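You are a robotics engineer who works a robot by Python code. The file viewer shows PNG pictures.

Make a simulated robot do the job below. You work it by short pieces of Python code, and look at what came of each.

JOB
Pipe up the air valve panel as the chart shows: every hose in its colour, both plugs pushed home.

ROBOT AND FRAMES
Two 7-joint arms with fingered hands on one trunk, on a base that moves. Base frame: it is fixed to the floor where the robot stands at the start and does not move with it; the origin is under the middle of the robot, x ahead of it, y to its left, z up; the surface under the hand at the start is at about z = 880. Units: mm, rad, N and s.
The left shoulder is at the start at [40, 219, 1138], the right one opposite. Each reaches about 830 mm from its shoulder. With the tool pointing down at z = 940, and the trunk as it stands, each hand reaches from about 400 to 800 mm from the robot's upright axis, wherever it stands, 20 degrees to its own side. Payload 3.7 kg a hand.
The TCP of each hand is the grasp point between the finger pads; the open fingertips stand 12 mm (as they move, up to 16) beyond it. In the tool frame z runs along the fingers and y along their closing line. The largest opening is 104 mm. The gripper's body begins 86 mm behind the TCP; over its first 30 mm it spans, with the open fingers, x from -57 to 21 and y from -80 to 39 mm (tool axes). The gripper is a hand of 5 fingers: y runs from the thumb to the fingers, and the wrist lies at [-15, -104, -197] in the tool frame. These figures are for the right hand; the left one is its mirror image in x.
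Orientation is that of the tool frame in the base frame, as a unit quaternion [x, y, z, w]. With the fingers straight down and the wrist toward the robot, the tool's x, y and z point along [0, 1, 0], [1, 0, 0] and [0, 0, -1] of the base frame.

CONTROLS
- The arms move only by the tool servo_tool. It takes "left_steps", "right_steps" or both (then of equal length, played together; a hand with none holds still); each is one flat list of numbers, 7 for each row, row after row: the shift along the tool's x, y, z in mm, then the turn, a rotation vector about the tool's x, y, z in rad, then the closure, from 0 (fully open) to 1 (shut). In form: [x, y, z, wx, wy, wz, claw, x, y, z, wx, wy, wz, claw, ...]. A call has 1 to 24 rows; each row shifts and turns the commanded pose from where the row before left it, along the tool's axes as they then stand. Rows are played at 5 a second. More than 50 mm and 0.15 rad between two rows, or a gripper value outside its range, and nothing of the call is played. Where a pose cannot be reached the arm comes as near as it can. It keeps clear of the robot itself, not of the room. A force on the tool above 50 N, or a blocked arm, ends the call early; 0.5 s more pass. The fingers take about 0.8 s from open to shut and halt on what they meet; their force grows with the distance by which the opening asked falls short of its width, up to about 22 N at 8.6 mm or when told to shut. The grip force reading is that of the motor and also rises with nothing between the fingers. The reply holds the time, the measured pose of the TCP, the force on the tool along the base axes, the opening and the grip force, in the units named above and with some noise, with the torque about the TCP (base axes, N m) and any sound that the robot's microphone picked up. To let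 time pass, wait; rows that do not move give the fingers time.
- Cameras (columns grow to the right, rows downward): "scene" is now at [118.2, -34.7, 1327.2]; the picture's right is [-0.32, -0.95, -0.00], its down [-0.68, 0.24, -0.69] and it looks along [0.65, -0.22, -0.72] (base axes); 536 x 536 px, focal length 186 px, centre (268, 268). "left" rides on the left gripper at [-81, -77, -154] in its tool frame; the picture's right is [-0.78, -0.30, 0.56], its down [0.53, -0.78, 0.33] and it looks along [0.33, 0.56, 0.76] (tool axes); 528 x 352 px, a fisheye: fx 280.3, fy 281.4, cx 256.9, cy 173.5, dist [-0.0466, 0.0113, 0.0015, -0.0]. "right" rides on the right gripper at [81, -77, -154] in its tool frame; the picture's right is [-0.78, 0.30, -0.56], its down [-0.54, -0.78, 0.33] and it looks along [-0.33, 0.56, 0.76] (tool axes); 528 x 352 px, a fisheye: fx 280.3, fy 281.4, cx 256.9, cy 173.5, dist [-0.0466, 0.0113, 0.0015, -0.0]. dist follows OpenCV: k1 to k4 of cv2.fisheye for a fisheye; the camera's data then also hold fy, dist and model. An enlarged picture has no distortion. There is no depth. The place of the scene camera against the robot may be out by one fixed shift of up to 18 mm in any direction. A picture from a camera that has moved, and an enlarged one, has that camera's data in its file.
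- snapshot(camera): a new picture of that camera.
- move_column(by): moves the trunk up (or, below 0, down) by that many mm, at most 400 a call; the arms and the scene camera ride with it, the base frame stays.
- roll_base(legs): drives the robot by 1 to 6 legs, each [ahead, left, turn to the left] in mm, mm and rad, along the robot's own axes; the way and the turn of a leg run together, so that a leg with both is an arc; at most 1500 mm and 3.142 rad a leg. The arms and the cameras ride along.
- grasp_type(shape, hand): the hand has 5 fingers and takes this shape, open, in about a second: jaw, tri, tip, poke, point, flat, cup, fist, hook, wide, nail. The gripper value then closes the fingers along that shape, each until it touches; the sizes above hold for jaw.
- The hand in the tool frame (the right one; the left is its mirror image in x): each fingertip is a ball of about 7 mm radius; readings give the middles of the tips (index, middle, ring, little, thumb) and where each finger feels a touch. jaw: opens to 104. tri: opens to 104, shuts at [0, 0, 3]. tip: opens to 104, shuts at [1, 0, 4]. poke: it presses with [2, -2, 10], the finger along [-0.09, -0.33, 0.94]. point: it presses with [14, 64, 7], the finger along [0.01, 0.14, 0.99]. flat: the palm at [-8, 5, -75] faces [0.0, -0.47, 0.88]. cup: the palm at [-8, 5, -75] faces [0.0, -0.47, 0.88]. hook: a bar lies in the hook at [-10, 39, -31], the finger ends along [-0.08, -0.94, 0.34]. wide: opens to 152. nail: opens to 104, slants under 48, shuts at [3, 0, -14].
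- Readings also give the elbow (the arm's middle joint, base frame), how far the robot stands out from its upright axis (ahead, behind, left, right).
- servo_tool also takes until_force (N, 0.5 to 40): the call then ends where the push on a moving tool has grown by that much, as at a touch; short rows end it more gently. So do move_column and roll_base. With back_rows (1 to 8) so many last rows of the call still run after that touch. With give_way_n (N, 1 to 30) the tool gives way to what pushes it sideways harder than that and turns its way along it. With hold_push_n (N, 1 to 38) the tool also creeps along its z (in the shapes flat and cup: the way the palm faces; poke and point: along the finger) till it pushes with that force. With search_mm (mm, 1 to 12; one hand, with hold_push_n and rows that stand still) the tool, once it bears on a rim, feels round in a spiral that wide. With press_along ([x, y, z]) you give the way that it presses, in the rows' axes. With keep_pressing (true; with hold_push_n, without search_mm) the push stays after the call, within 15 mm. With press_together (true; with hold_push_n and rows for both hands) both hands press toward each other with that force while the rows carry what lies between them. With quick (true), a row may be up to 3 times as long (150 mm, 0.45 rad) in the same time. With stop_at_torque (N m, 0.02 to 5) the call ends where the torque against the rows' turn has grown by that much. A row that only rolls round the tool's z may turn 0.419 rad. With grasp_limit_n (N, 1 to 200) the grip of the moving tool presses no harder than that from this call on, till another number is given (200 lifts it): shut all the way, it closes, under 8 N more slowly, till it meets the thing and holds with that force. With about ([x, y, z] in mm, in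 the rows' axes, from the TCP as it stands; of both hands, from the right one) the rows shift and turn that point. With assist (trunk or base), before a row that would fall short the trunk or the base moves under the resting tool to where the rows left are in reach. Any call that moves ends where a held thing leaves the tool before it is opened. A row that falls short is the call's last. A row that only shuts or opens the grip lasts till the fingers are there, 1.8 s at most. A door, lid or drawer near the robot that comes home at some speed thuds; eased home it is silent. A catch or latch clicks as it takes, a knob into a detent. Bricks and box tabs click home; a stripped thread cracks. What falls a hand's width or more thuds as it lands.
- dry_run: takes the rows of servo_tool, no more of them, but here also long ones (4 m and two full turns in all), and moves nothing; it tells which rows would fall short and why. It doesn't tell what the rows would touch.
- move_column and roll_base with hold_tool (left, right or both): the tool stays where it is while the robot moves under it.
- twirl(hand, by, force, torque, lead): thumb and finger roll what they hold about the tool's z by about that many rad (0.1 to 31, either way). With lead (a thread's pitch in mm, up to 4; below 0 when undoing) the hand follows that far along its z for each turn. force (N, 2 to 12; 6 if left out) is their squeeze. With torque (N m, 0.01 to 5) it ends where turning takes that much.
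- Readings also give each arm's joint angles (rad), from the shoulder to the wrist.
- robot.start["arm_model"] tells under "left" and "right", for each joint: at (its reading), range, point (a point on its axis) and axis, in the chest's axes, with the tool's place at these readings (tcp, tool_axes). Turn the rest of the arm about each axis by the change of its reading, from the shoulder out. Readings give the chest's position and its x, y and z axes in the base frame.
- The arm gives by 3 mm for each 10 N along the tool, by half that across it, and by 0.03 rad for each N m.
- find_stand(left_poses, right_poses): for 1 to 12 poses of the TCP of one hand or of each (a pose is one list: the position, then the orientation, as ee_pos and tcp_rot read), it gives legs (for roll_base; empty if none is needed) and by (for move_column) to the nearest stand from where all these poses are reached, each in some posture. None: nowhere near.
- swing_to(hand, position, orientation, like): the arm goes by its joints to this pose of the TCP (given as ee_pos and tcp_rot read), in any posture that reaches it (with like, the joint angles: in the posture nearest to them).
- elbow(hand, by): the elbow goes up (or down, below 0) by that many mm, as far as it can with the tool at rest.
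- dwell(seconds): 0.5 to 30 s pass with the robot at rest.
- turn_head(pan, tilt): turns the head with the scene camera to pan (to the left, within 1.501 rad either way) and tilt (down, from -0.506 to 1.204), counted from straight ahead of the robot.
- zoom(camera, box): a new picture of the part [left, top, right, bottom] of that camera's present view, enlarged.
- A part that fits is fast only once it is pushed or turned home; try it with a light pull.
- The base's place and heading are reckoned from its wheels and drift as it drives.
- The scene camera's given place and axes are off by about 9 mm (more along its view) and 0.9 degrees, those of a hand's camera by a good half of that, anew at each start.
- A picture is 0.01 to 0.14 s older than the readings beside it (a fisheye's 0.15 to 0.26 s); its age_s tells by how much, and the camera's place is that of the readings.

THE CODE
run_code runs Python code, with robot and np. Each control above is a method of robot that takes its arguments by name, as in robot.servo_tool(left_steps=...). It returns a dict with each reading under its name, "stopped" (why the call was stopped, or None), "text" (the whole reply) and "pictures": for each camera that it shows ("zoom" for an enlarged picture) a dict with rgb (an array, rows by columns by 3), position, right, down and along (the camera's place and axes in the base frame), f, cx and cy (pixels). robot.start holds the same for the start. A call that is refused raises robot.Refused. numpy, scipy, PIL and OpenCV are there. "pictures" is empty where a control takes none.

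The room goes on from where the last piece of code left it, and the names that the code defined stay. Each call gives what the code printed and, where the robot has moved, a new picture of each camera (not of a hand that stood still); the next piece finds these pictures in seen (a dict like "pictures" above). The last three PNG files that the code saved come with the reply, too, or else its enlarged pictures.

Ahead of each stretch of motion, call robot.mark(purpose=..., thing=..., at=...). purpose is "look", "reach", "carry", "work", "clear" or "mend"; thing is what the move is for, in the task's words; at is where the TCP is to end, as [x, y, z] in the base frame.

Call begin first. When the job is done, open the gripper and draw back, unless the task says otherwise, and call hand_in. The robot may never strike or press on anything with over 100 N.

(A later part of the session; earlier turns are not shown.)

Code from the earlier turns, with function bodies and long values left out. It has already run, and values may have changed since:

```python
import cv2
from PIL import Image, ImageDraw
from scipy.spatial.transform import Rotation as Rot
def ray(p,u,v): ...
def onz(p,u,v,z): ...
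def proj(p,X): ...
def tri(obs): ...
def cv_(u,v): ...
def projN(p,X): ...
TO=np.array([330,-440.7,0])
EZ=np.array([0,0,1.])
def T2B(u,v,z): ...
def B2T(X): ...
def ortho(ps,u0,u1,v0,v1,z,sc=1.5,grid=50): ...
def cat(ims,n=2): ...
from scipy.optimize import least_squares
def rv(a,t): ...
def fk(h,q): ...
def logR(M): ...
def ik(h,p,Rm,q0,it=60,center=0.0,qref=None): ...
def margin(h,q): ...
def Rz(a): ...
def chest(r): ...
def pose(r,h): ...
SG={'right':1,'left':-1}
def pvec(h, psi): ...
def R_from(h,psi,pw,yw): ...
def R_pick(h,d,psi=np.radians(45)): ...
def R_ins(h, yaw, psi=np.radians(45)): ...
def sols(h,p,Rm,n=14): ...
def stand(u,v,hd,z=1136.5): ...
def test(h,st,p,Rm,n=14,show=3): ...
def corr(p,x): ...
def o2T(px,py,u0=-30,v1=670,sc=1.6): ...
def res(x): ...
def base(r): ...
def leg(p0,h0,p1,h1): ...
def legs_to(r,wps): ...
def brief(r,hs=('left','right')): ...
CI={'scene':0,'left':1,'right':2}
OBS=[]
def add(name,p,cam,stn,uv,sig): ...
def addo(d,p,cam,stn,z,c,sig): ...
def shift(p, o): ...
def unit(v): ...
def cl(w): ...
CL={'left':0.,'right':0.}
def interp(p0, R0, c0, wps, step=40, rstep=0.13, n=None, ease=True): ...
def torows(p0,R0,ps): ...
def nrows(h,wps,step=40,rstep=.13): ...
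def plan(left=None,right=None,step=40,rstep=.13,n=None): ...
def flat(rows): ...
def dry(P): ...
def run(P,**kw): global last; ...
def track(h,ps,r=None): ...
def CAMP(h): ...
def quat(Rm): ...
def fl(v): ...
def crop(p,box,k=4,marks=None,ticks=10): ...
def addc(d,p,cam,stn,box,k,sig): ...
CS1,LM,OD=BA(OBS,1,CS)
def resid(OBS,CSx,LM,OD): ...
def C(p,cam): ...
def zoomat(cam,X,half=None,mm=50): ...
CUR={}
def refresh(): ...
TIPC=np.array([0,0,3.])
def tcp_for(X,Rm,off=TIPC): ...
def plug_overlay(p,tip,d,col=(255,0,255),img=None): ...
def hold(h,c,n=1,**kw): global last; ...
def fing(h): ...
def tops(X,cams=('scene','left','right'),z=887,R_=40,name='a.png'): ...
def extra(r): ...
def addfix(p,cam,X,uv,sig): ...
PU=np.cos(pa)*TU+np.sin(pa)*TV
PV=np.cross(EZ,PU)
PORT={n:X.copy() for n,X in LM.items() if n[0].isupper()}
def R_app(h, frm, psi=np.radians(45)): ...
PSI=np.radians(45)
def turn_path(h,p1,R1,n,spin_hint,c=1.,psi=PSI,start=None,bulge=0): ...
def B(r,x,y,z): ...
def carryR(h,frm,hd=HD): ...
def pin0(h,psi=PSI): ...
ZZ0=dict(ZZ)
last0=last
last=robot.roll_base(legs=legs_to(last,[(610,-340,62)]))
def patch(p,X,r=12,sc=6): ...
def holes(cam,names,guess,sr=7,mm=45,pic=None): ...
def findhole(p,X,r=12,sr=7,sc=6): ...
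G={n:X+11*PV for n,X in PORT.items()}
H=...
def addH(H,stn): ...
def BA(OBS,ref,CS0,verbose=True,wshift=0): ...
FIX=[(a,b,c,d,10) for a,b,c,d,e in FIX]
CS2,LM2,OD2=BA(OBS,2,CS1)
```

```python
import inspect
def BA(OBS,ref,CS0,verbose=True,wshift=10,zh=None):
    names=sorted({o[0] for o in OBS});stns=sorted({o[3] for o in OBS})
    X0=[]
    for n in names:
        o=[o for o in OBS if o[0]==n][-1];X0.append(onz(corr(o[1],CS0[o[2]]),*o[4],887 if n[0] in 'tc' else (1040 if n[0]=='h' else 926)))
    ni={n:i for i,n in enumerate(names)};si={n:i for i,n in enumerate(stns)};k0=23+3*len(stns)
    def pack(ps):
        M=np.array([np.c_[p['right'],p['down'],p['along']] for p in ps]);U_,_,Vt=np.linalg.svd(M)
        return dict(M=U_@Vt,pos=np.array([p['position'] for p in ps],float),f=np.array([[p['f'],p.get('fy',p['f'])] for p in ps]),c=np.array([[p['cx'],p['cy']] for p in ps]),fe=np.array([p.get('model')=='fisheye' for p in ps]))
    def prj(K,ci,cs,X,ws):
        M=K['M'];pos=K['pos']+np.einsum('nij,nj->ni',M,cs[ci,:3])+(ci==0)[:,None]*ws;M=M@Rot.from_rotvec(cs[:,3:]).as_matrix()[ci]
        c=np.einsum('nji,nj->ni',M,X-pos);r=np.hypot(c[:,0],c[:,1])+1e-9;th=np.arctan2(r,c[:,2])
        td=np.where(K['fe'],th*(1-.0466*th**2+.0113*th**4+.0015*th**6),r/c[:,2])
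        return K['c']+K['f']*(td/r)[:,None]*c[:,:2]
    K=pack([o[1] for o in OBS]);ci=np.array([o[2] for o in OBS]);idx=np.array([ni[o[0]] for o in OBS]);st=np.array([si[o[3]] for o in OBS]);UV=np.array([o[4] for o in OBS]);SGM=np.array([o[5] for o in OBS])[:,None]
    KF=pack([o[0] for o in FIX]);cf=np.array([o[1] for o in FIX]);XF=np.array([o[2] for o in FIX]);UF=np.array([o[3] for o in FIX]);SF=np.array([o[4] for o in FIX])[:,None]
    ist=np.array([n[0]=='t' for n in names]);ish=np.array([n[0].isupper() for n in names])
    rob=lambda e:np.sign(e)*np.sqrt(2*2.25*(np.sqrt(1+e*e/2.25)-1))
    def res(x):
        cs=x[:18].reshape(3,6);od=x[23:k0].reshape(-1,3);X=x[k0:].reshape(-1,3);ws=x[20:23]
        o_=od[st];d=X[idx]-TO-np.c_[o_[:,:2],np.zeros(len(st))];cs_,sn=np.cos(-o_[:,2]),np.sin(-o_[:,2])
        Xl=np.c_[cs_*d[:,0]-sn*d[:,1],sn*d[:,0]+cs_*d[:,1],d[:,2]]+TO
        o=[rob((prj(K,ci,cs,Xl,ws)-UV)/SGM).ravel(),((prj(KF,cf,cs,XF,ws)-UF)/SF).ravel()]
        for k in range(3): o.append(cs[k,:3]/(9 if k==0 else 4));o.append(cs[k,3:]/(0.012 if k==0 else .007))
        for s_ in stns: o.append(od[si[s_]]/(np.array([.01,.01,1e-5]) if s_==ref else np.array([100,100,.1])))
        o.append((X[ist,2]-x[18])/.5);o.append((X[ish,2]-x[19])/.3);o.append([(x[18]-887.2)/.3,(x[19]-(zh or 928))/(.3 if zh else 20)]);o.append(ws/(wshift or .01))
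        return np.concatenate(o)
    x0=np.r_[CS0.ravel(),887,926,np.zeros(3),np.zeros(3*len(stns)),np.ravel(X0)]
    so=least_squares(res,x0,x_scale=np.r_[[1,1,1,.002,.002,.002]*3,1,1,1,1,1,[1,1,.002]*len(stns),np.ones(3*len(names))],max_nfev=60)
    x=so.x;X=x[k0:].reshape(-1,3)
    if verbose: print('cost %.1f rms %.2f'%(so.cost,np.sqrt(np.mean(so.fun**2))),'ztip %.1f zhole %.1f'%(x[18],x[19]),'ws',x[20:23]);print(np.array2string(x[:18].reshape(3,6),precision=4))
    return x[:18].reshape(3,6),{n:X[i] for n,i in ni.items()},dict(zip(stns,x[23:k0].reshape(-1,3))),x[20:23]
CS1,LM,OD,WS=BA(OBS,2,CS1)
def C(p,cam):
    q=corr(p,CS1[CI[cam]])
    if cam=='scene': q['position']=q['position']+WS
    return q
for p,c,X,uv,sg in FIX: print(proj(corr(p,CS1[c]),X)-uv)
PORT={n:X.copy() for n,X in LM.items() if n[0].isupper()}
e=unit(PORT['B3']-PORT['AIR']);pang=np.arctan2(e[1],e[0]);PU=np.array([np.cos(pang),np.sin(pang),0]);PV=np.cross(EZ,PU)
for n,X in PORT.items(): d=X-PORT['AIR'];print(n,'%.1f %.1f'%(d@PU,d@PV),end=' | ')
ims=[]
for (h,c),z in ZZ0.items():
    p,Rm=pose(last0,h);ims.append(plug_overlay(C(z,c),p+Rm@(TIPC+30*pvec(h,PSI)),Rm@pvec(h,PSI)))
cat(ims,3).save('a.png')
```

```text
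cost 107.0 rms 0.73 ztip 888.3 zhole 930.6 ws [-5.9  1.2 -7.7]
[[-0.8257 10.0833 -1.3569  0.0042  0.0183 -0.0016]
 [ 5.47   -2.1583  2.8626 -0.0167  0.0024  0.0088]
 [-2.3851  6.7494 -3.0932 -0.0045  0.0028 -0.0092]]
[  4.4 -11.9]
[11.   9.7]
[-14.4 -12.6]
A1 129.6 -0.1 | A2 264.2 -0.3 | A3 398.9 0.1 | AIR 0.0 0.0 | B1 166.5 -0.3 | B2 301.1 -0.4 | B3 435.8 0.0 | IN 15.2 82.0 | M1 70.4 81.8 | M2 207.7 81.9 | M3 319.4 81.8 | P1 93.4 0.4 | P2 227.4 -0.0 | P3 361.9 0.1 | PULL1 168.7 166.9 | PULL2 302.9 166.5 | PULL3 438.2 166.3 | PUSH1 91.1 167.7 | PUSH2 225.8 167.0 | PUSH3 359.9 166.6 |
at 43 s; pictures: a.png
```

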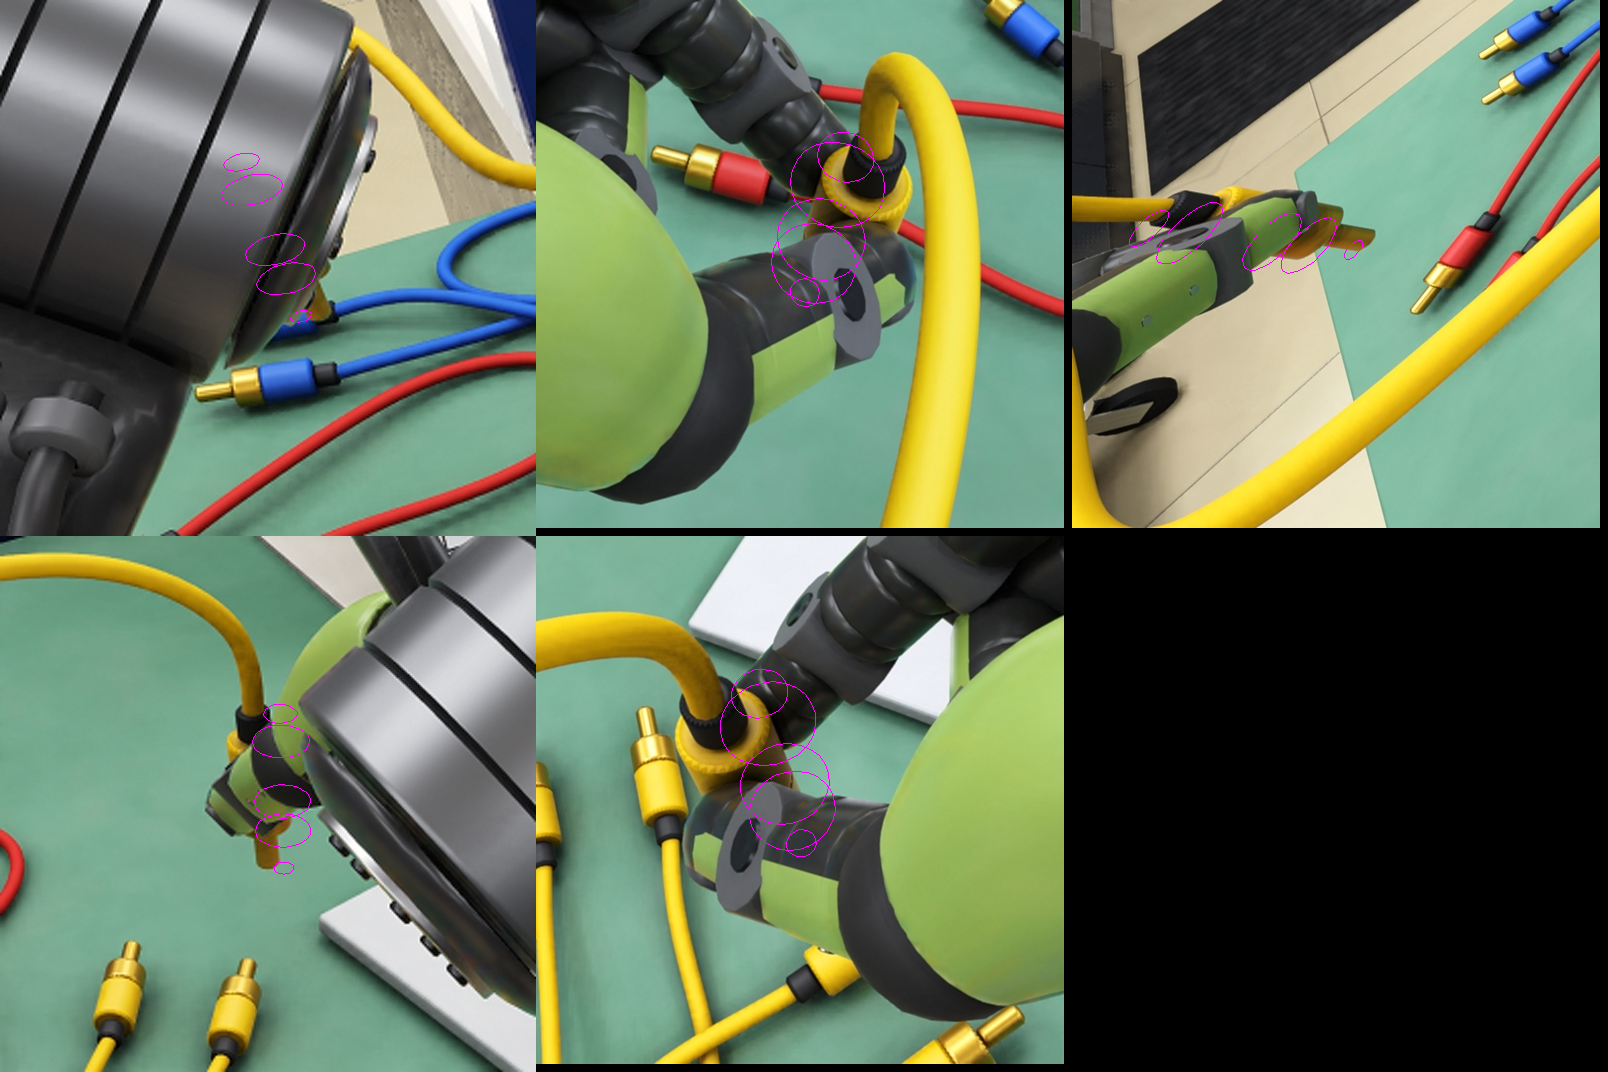

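```python
GRIP={}
def fitplug(h,obs,r=None,psi=PSI,show=True,prior=None,sang=.12,spos=6):
    # obs: (picture, cam, distance from pin tip, (u,v)[, reading])
    r=r or last;pt=pvec(h,psi) if prior is None else prior[1];t0=TIPC+30*pt if prior is None else prior[0]
    a=unit(np.cross(pt,[0,1,0]));b=np.cross(pt,a)
    def mk(x):
        d=unit(pt+x[3]*a+x[4]*b);return t0-30*pt+x[:3]+30*d,d
    def res(x):
        t,d=mk(x);o=[]
        for ob in obs:
            z,c,s_,uv=ob[:4];p,Rm=pose(ob[4] if len(ob)>4 else r,h);X=p+Rm@(t-s_*d);pc=C(z,c)
            o+=list((proj(pc,X)-uv)*((X-pc['position'])@pc['along'])/pc['f']/.5)
        return np.r_[o,x[:3]/np.array([spos,2,spos]),x[3:]/sang]
    so=least_squares(res,np.zeros(5));t,d=mk(so.x);GRIP[h]=(t,d)
    print(h,'tip',t,'centre',t-30*d,'dir',np.array2string(d,precision=3),'psi %.1f side %.1f'%(np.degrees(np.arctan2(-SG[h]*d[0],d[2])),np.degrees(np.arcsin(d[1]))),'res mm',so.fun[:-5]*.5)
    return t,d
def plugW(h,r=None):
    p,Rm=pose(r or last,h);t,d=GRIP[h];return p+Rm@t,Rm@d
fitplug('left',[(ZZ0['left','scene'],'scene',0,(322,316)),(ZZ0['left','left'],'left',38,(330,185)),(ZZ0['left','left'],'left',47,(340,155)),(ZZ0['left','right'],'right',0,(296,239)),(ZZ0['left','right'],'right',47,(106,207))],last0)
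fitplug('right',[(ZZ0['right','scene'],'scene',0,(267,328)),(ZZ0['right','scene'],'scene',47,(252,179)),(ZZ0['right','right'],'right',38,(187,202)),(ZZ0['right','right'],'right',47,(175,168))],last0)
ims=[plug_overlay(C(z,c),*plugW(h,last0)) for (h,c),z in ZZ0.items()]
for h,c in(('left','left'),('left','right'),('right','right'),('right','scene')):
    t,d=plugW(h);z=zoomat(c,t-20*d,mm=40);ims.append(plug_overlay(C(z,c),t,d))
cat(ims,3).save('a.png')
```

```text
left tip [20.5 -2.4 27.2] centre [-1.9 -0.9  7.3] dir [ 0.746 -0.048  0.664] psi 48.3 side -2.7 res mm [-1.4  0.1  0.1  0.6  0.5  0.2  1.2 -0.1 -0.9 -0.3]
right tip [-18.3   0.2  29.8] centre [ 3.3 -1.5  9. ] dir [-0.72   0.058  0.692] psi 46.1 side 3.3 res mm [-0.   0.1  0.1 -0.   0.1 -0.4 -0.1  0.3]
at 43 s; pictures: a.png
```

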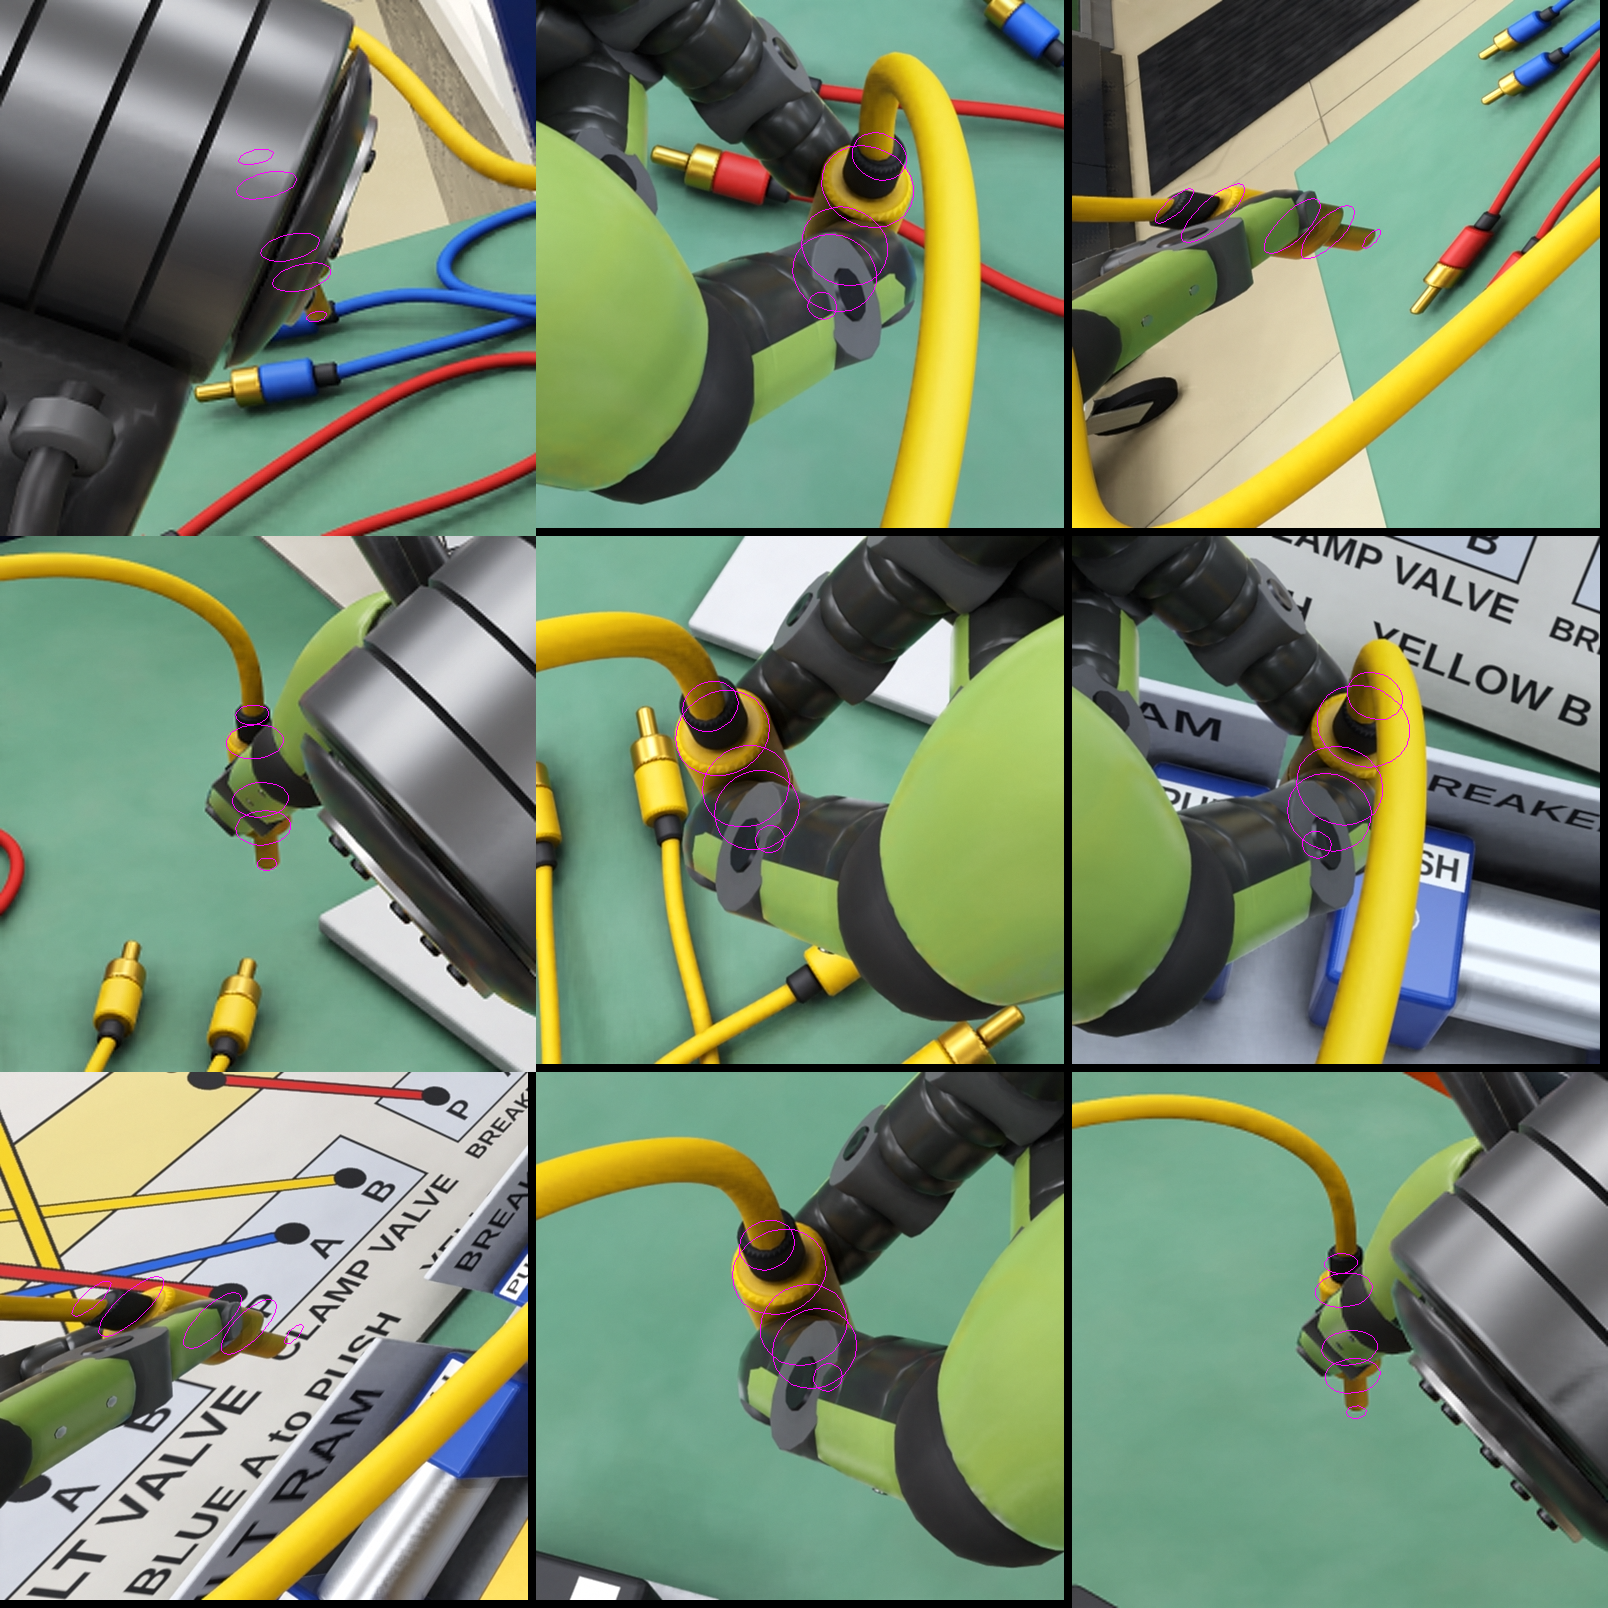

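```python
def PF(X): d=np.array(X)-PORT['AIR'];return np.array([d@PU,d@PV,X[2]])
def FP(a,b,z): X=PORT['AIR']+a*PU+b*PV;X[2]=z;return X
Xq=FP(410,180,940)
za=zoomat('scene',Xq,mm=80);zb=zoomat('left',Xq,mm=80);zc=zoomat('right',Xq,mm=80)
cat([za,zb,zc],3).save('a.png')
```

```text
at 43 s; pictures: a.png
```

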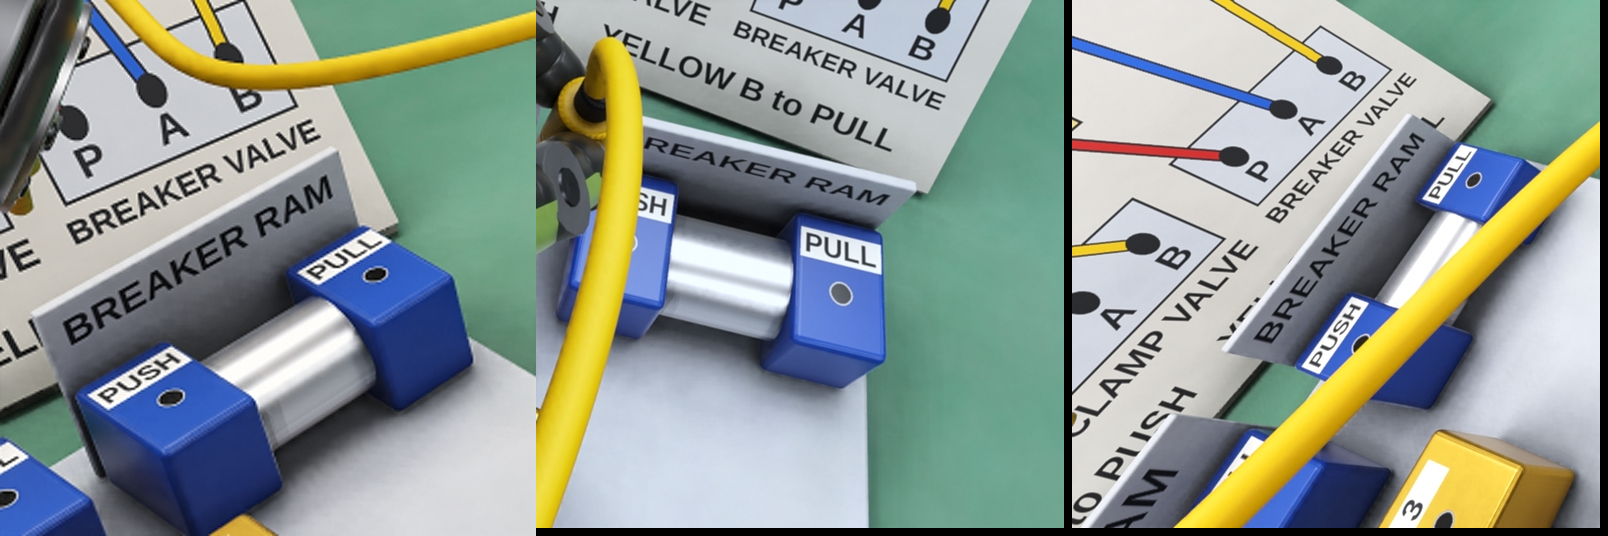

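```python
X,e=tri([(C(za,'scene'),337,151),(C(zb,'left'),915-536,189),(C(zc,'right'),1413-1072,116)]);print('plate R',PF(X),e)
X,e=tri([(C(za,'scene'),37,317),(C(zc,'right'),1228-1072,352)]);print('plate L',PF(X),e)
X,e=tri([(C(za,'scene'),398,226),(C(zb,'left'),930-536,193),(C(zc,'right'),1492-1072,103)]);print('chart foot R',PF(X),e)
sc_=C(CUR['scene'],'scene');lf=C(CUR['left'],'left')
X,e=tri([(sc_,178,186),(lf,433,28)]);print('chart top R?',PF(X),e)
X,e=tri([(sc_,124,262),(lf,165,68)]);
X,e=tri([(sc_,93,276),(lf,187,79)]);print('chart pt',PF(X),e)
X,e=tri([(sc_,185,225),(lf,401,96)]);print('chart PULL3',PF(X),e)
print(PF(base(last)[0]),np.degrees(base(last)[1]-pang))
```

```text
plate R [454.3 197.4 958. ] [0.3, 0.8, 0.6]
plate L [343.7 197.7 957.8] [0.1, 0.1]
chart foot R [493.2 236.2 886.9] [1.2, 2.7, 1.6]
chart top R? [ 384.7  135.4 1221.4] [14.6, 14.6]
chart pt [128.5 530.5 867.9] [19.3, 19.3]
chart PULL3 [ -490.5 -1538.8  2040.5] [18.3, 18.3]
[  29.3 -469.3    0. ] 51.88240888791093
at 43 s; pictures: none, as the robot has not moved
```

```python
def R_hold(h,frm):
    yaw=pang+np.radians(frm)+(0 if h=='right' else np.pi);yw=np.array([np.cos(yaw),np.sin(yaw),0])
    d=GRIP[h][1];yt=unit(np.array([0,1.,0])-d*d[1])
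    return np.c_[-EZ,yw,np.cross(-EZ,yw)]@np.c_[d,yt,np.cross(d,yt)].T
def at(h,X,Rm,up=0): return (np.array(X)+up*EZ-Rm@GRIP[h][0],Rm,1.)
RL=R_hold('left',-60);RR=R_hold('right',0)
P=plan(left=[at('left',PORT['PULL3']-5*PV,RL,55),at('left',PORT['PULL3'],RL,10)],right=[at('right',PORT['B3']-25*PV+10*PU,RR,65),at('right',PORT['B3']-10*PV,RR,25)],step=25)
r=dry(P)
def views(h,X=None,cams=('scene','left','right'),mm=35,name='a.png',port=None):
    refresh();t,d=plugW(h);X=t-12*d if X is None else X;Z={};ims=[]
    for c in cams:
        u,v=proj(C(CUR[c],c),X);hh,ww=CUR[c]['rgb'].shape[:2]
        if -20<u<ww+20 and -20<v<hh+20:
            z=zoomat(c,X,mm=mm);Z[c]=z;im=plug_overlay(C(z,c),t,d)
            if port is not None:
                th=np.linspace(0,2*np.pi,25);ImageDraw.Draw(im).line([tuple(x) for x in projN(C(z,c),PORT[port]+4.2*(np.cos(th)[:,None]*PU+np.sin(th)[:,None]*PV))],fill='cyan')
            ims.append(im)
    print('views',list(Z));cat(ims,3).save(name);return Z
if 'every row is in reach' in r['text']:
    robot.mark(purpose='carry',thing='yellow hose to BREAKER RAM PULL',at=fl(P['left'][-1][0]))
    run(P);brief(last);fing('left');fing('right')
    ZL=views('left',port='PULL3');ZR=views('right',name='b.png',port='B3')
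```

```text
DRY 7 rows: every row is in reach
left fingertips at the last pose, as now bent (base frame): [[1276.0, -286.0, 973.0], [1235.0, -324.0, 1007.0], [1222.0, -332.0, 998.0], [1211.0, -338.0, 993.0], [1283.0, -307.0, 971.0]]
right fingertips at the last pose, as now bent (base frame): [[1283.0, -477.0, 988.0], [1271.0, -530.0, 1025.0], [1268.0, -547.0, 1018.0], [1265.0, -558.0, 1014.0], [1261.0, -478.0, 990.0]]
  >> ['stopped in row 6 (left hand): the held thing left the tool; the commanded pose is now the measured one']
   left err [-28.6 -10.9  57.4] rot 0.014
   right err [ 11.1 -32.7  51. ] rot 0.016
t 44.0 stopped stopped in row 6 (left hand): the held thing left the tool; the commanded pose is now the measured one base T [ 602.  -347.3] hd 61.2 chest z 1209.4
  left T [ 871.1  325.8 1031.6] F [-0.1, 0.3, -0.2] w 0.0 ff 10.7 q [ 0.95 -0.01 -0.63  1.23 -0.33 -1.43  1.98]
  right T [ 949.6  133.9 1040.3] F [-0.3, -0.3, -1.1] w 5.0 ff 9.8 q [ 0.75  0.22 -0.66  1.9  -0.04 -1.68  1.84]
  left tips [-1.1, 6.8, 5.1] [-0.2, -7.6, 3.2] touch None w 0.0 ff 10.7 F [-0.1, 0.3, -0.2]
  right tips [2.4, 9.5, 5.2] [2.8, -12.7, 3.1] touch [[3.3, 5.0, 5.1], None, None, None, [3.1, -7.1, 4.6]] w 5.0 ff 9.8 F [-0.3, -0.3, -1.1]
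views ['scene', 'left', 'right']
views ['scene', 'right']
at 46 s; pictures: scene, right, left, a.png, b.png
```

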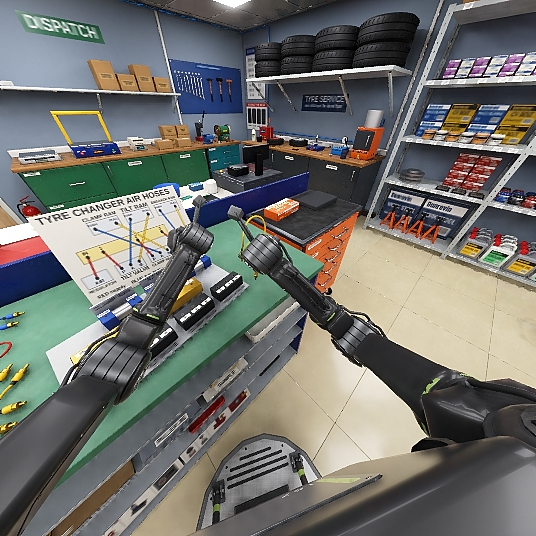

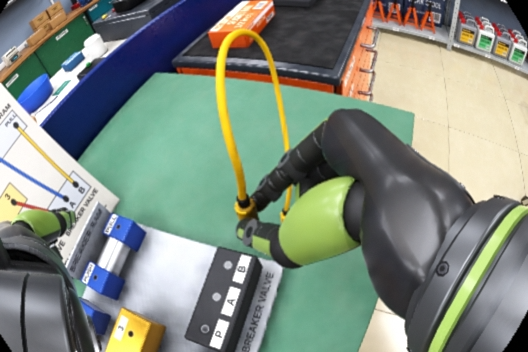

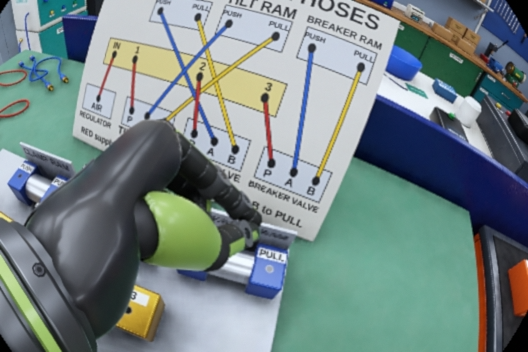

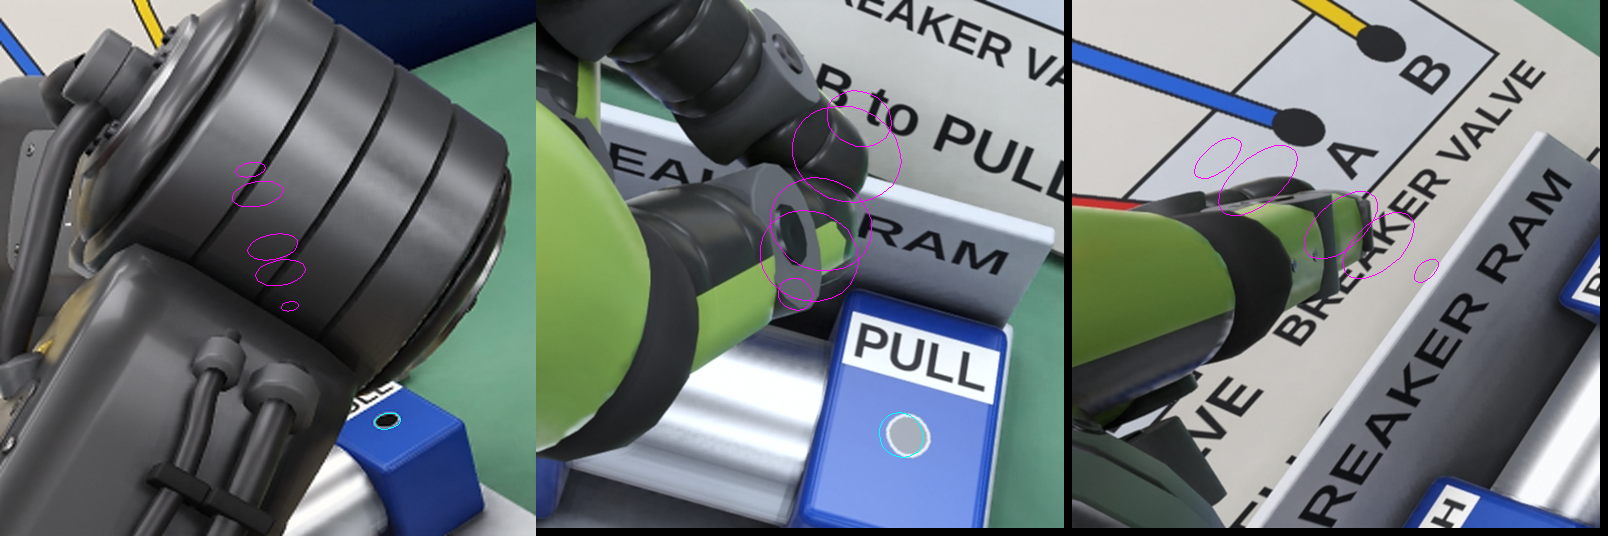

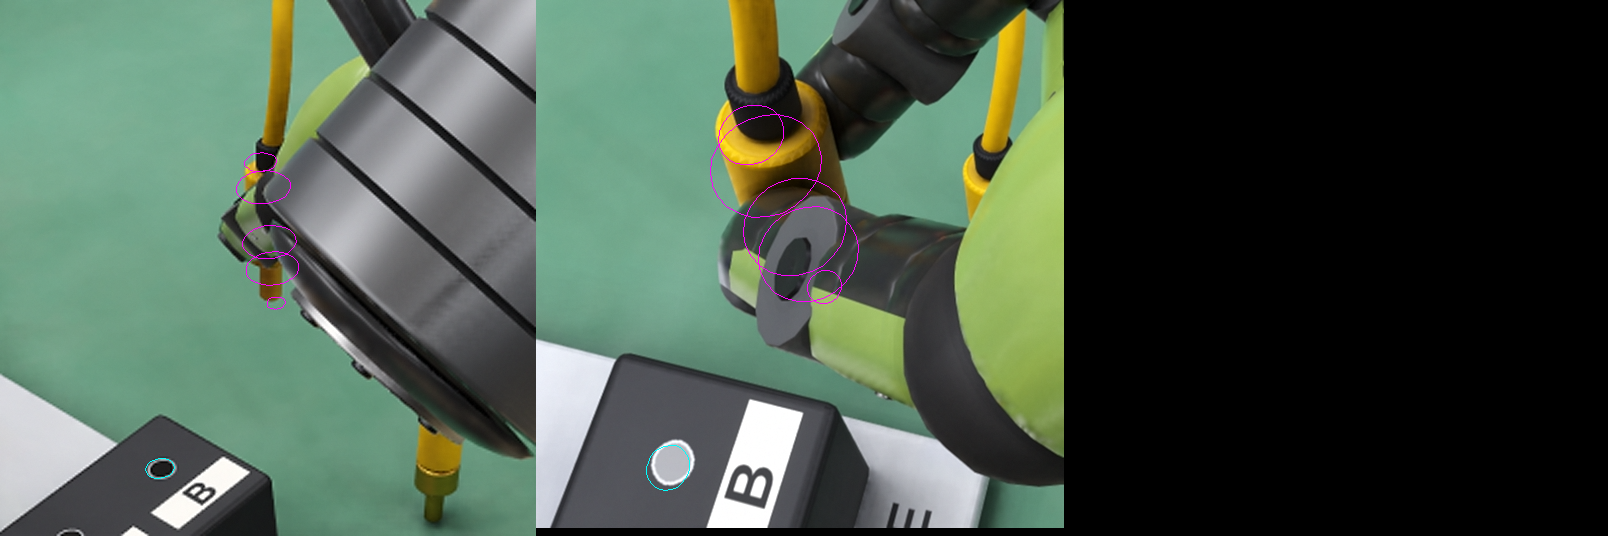

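```python
fitplug('right',[(ZR['scene'],'scene',0,(270,296)),(ZR['scene'],'scene',47,(269,148)),(ZR['right'],'right',38,(235,128)),(ZR['right'],'right',47,(224,88))],sang=.25)
X,e=tri([(C(ZR['scene'],'scene'),440,410),(C(ZR['right'],'right'),453,175)]);print('free plug rear',PF(X),B2T(X),e)
print('held',PF(plugW('right')[0]))
za=zoomat('scene',plugW('right')[0]+60*EZ,mm=200)
zb=zoomat('right',X+60*EZ,mm=150)
cat([za,zb,plug_overlay(C(ZR['scene'],'scene'),*plugW('right')),plug_overlay(C(ZR['right'],'right'),*plugW('right'))]).save('a.png')
```

```text
right tip [-15.8  -0.3  29.5] centre [5.3 1.5 8.3] dir [-0.705 -0.061  0.706] psi 44.9 side -3.5 res mm [ 0.1 -0.   0.8 -0.4 -0.3  0.5 -0.4  0.2]
free plug rear [511.7 -43.4 923.4] [1008.9  151.2  923.4] [0.7, 0.7]
held [ 448.8  -40.5 1008.6]
at 46 s; pictures: a.png
```

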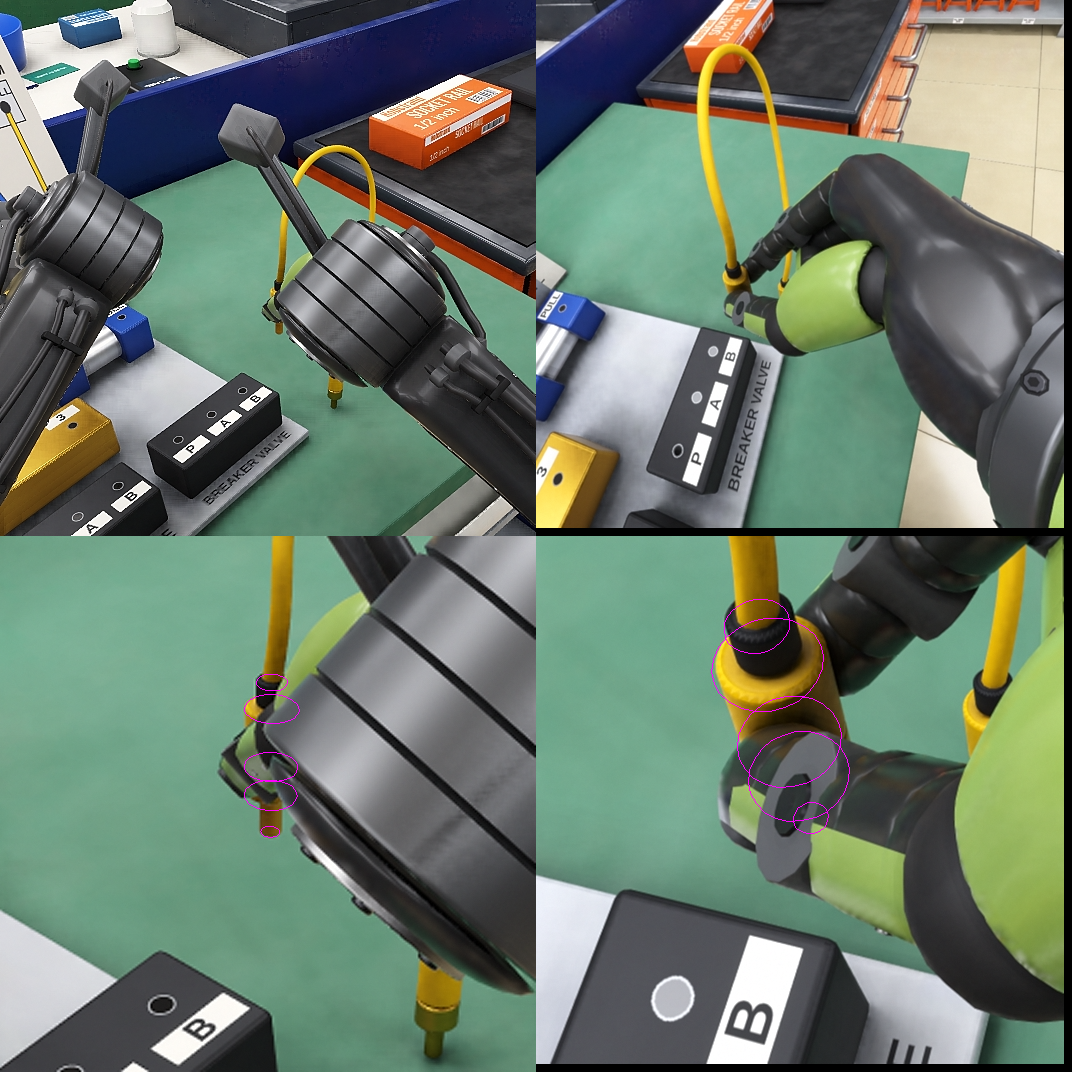

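```python
CL['left']=1.
RR=R_hold('right',0)
P=plan(right=[at('right',PORT['B3']-3*PV,RR,28),at('right',PORT['B3'],RR,4)],step=25)
robot.mark(purpose='carry',thing='yellow hose to BREAKER VALVE B',at=fl(P['right'][-1][0]))
run(P);brief(last,['right']);fing('right')
ZR=views('right',port='B3',mm=30)
```

```text
right err [ 2.3  1.7 -0. ] rot 0.007
t 48.0 stopped None base T [ 602.  -347.3] hd 61.3 chest z 1209.7
  right T [928.9 174.1 966.5] F [-0.5, 0.3, -0.6] w 5.0 ff 9.9 q [ 0.7   0.15 -0.82  1.68 -0.23 -1.48  1.94]
  right tips [2.4, 9.5, 5.2] [-0.3, -11.6, 2.7] touch [[1.7, 4.9, 4.8], None, None, None, [1.8, -6.7, 4.1]] w 5.0 ff 9.9 F [-0.5, 0.3, -0.6]
views ['scene', 'right']
at 49 s; pictures: scene, right, a.png
```

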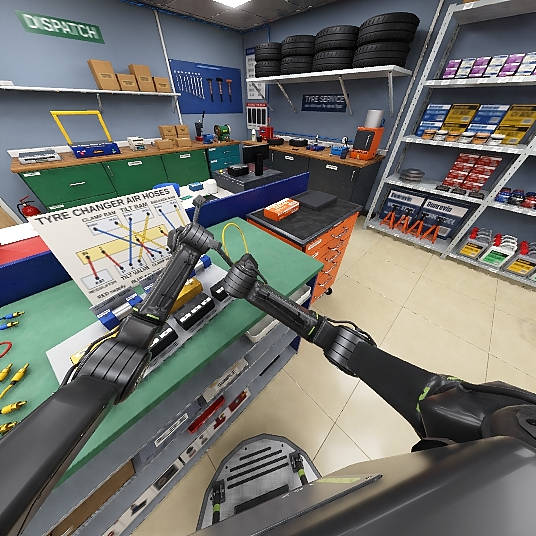

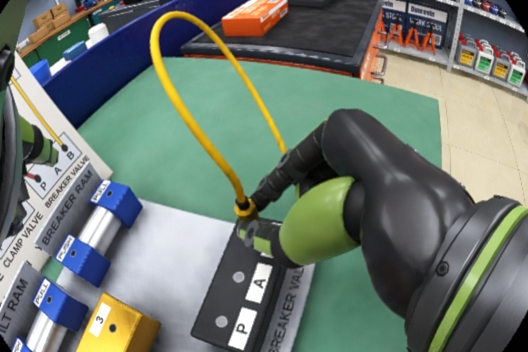

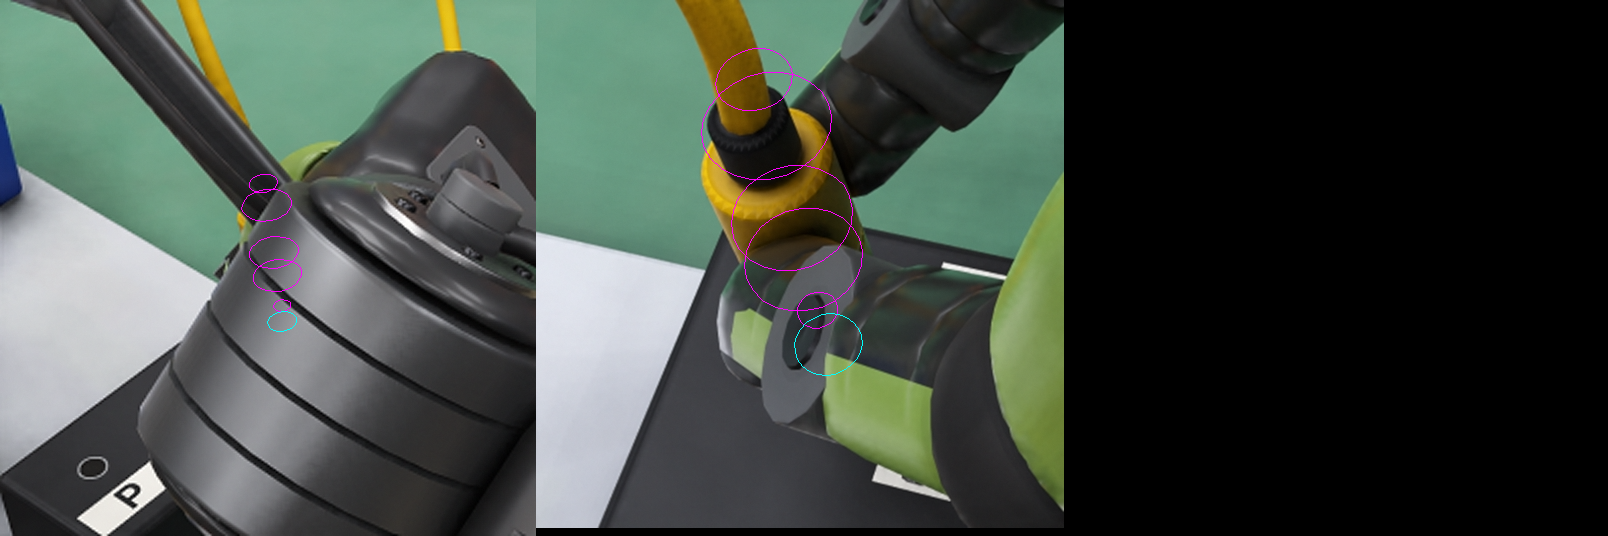

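```python
robot.mark(purpose='look',thing='pin over BREAKER VALVE B',at=fl(pose(last,'right')[0]))
last=robot.turn_head(pan=0.6,tilt=0.6);fing('right')
ZR=views('right',port='B3',mm=30);print(CUR['scene']['position'],Rz(-base(last)[1])@(CUR['scene']['position']-base(last)[0]))
```

```text
right tips [2.4, 9.5, 5.2] [0.9, -11.5, 3.6] touch [[1.6, 5.3, 4.5], None, None, None, [1.9, -6.8, 3.6]] w 5.1 ff 10.2 F [-0.2, -0.9, -0.3]
views ['scene', 'right']
[ 876.1 -776.1 1422.2] [ 121.8   62.8 1422.2]
at 51 s; pictures: scene, a.png
```

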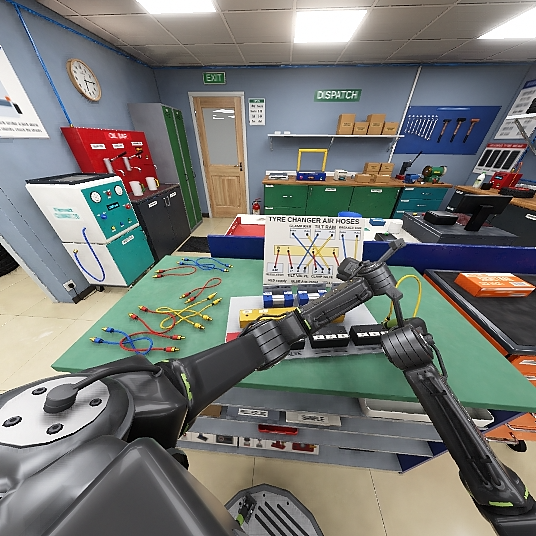

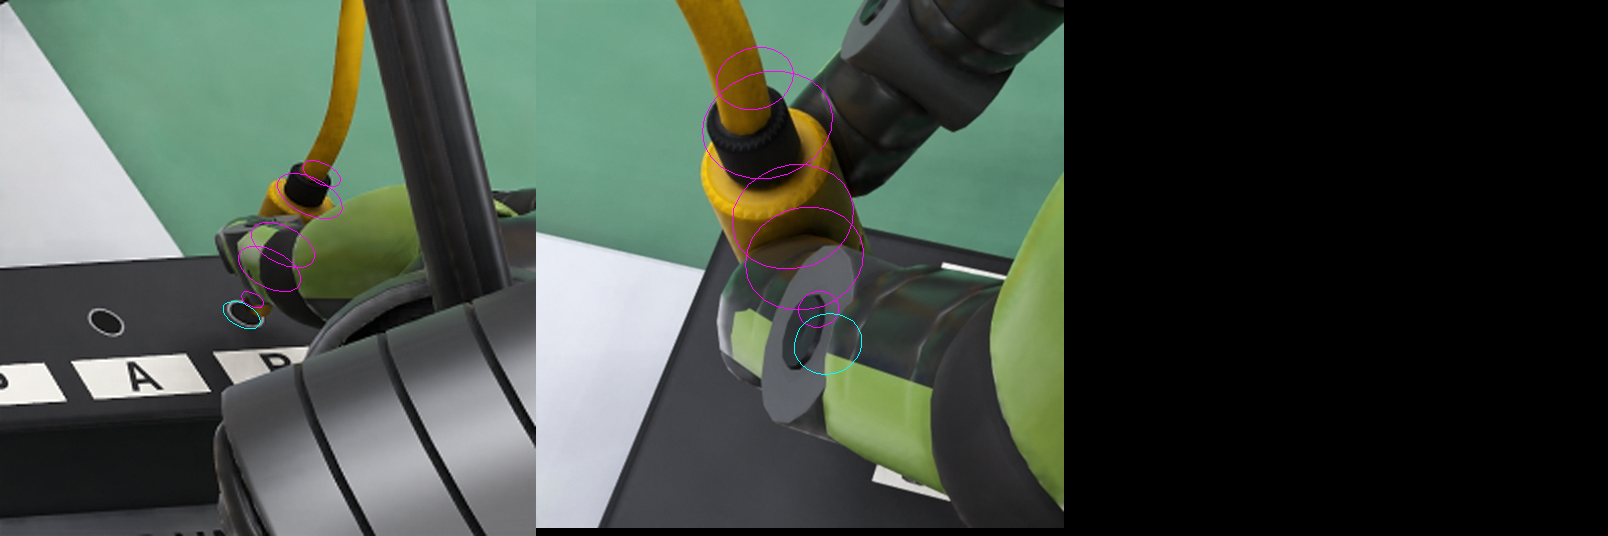

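```python
def big(z,box,k=4):
    return crop(z,box,k,ticks=10)
cat([big(ZR['scene'],(200,150,370,340),4),big(ZR['right'],(140,70,330,260),4)]).save('a.png')
```

```text
at 51 s; pictures: a.png
```

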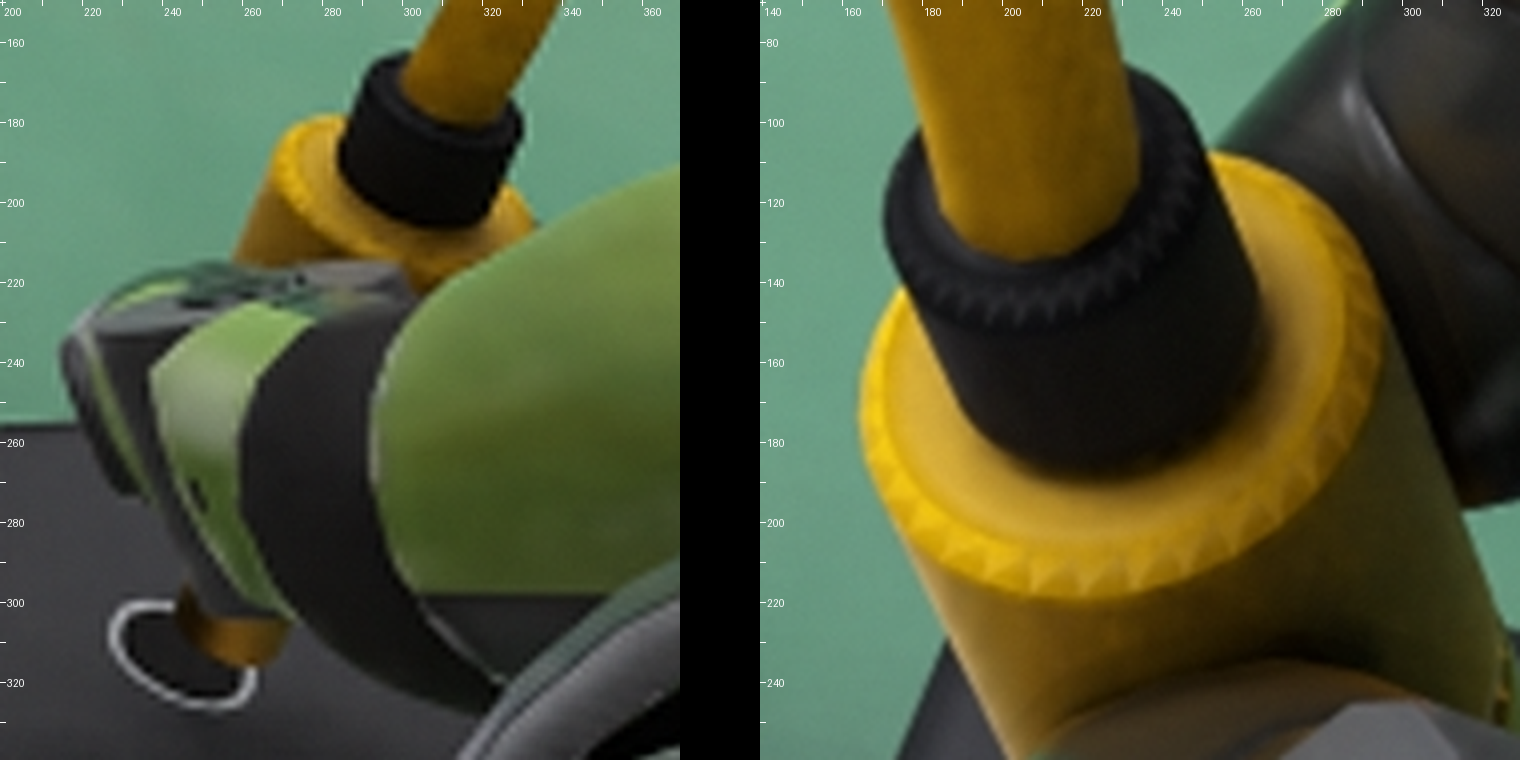

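```python
fitplug('right',[(ZR['scene'],'scene',0.3,(257,306)),(ZR['scene'],'scene',38,(300,198)),(ZR['scene'],'scene',46.5,(310,175)),(ZR['right'],'right',38,(229,163)),(ZR['right'],'right',46.5,(210,118))],sang=.25)
t,d=plugW('right');print(PF(t)-PF(PORT['B3']),d@PU,d@PV)
Hs=onz(C(ZR['scene'],'scene'),245,313,930.6);print(PF(Hs)-PF(PORT['B3']))
Hh=holes('right',['A3','P3','M3','PULL3','PUSH3'],PORT,sr=5)+holes('scene',['A3','P3','B2','A2','P2'],PORT,sr=5)
for h in Hh: print(h['cam'],h['n'],PF(h['X'])-PF(PORT[h['n']]),'%.0f'%h['sco'])
cat([plug_overlay(C(ZR[c],c),t,d) for c in ZR]).save('a.png')
```

```text
right tip [-16.7  -2.6  24.5] centre [ 5.5 -2.8  4.3] dir [-0.74   0.008  0.672] psi 47.8 side 0.5 res mm [ 0.  -0.1 -0.5  0.4 -0.6 -0.1  0.4 -0.6  0.3 -0.5]
[-0.1 -2.6  6.7] 0.0667208929466076 -0.05548457003953642
[1.2 0.5 0. ]
right A3 [-0.5  0.   0. ] 205
right P3 [-0.3  0.2  0. ] 199
right M3 [-0.7  0.2  0. ] 236
right PULL3 [-0.7  0.8  0. ] 364
right PUSH3 [0.  0.7 0. ] 323
scene A3 [1.  0.3 0. ] 261
scene P3 [1.2 0.5 0. ] 269
scene B2 [1. 1. 0.] 278
scene A2 [0.8 0.8 0. ] 274
scene P2 [0.8 0.5 0. ] 96
at 51 s; pictures: a.png
```

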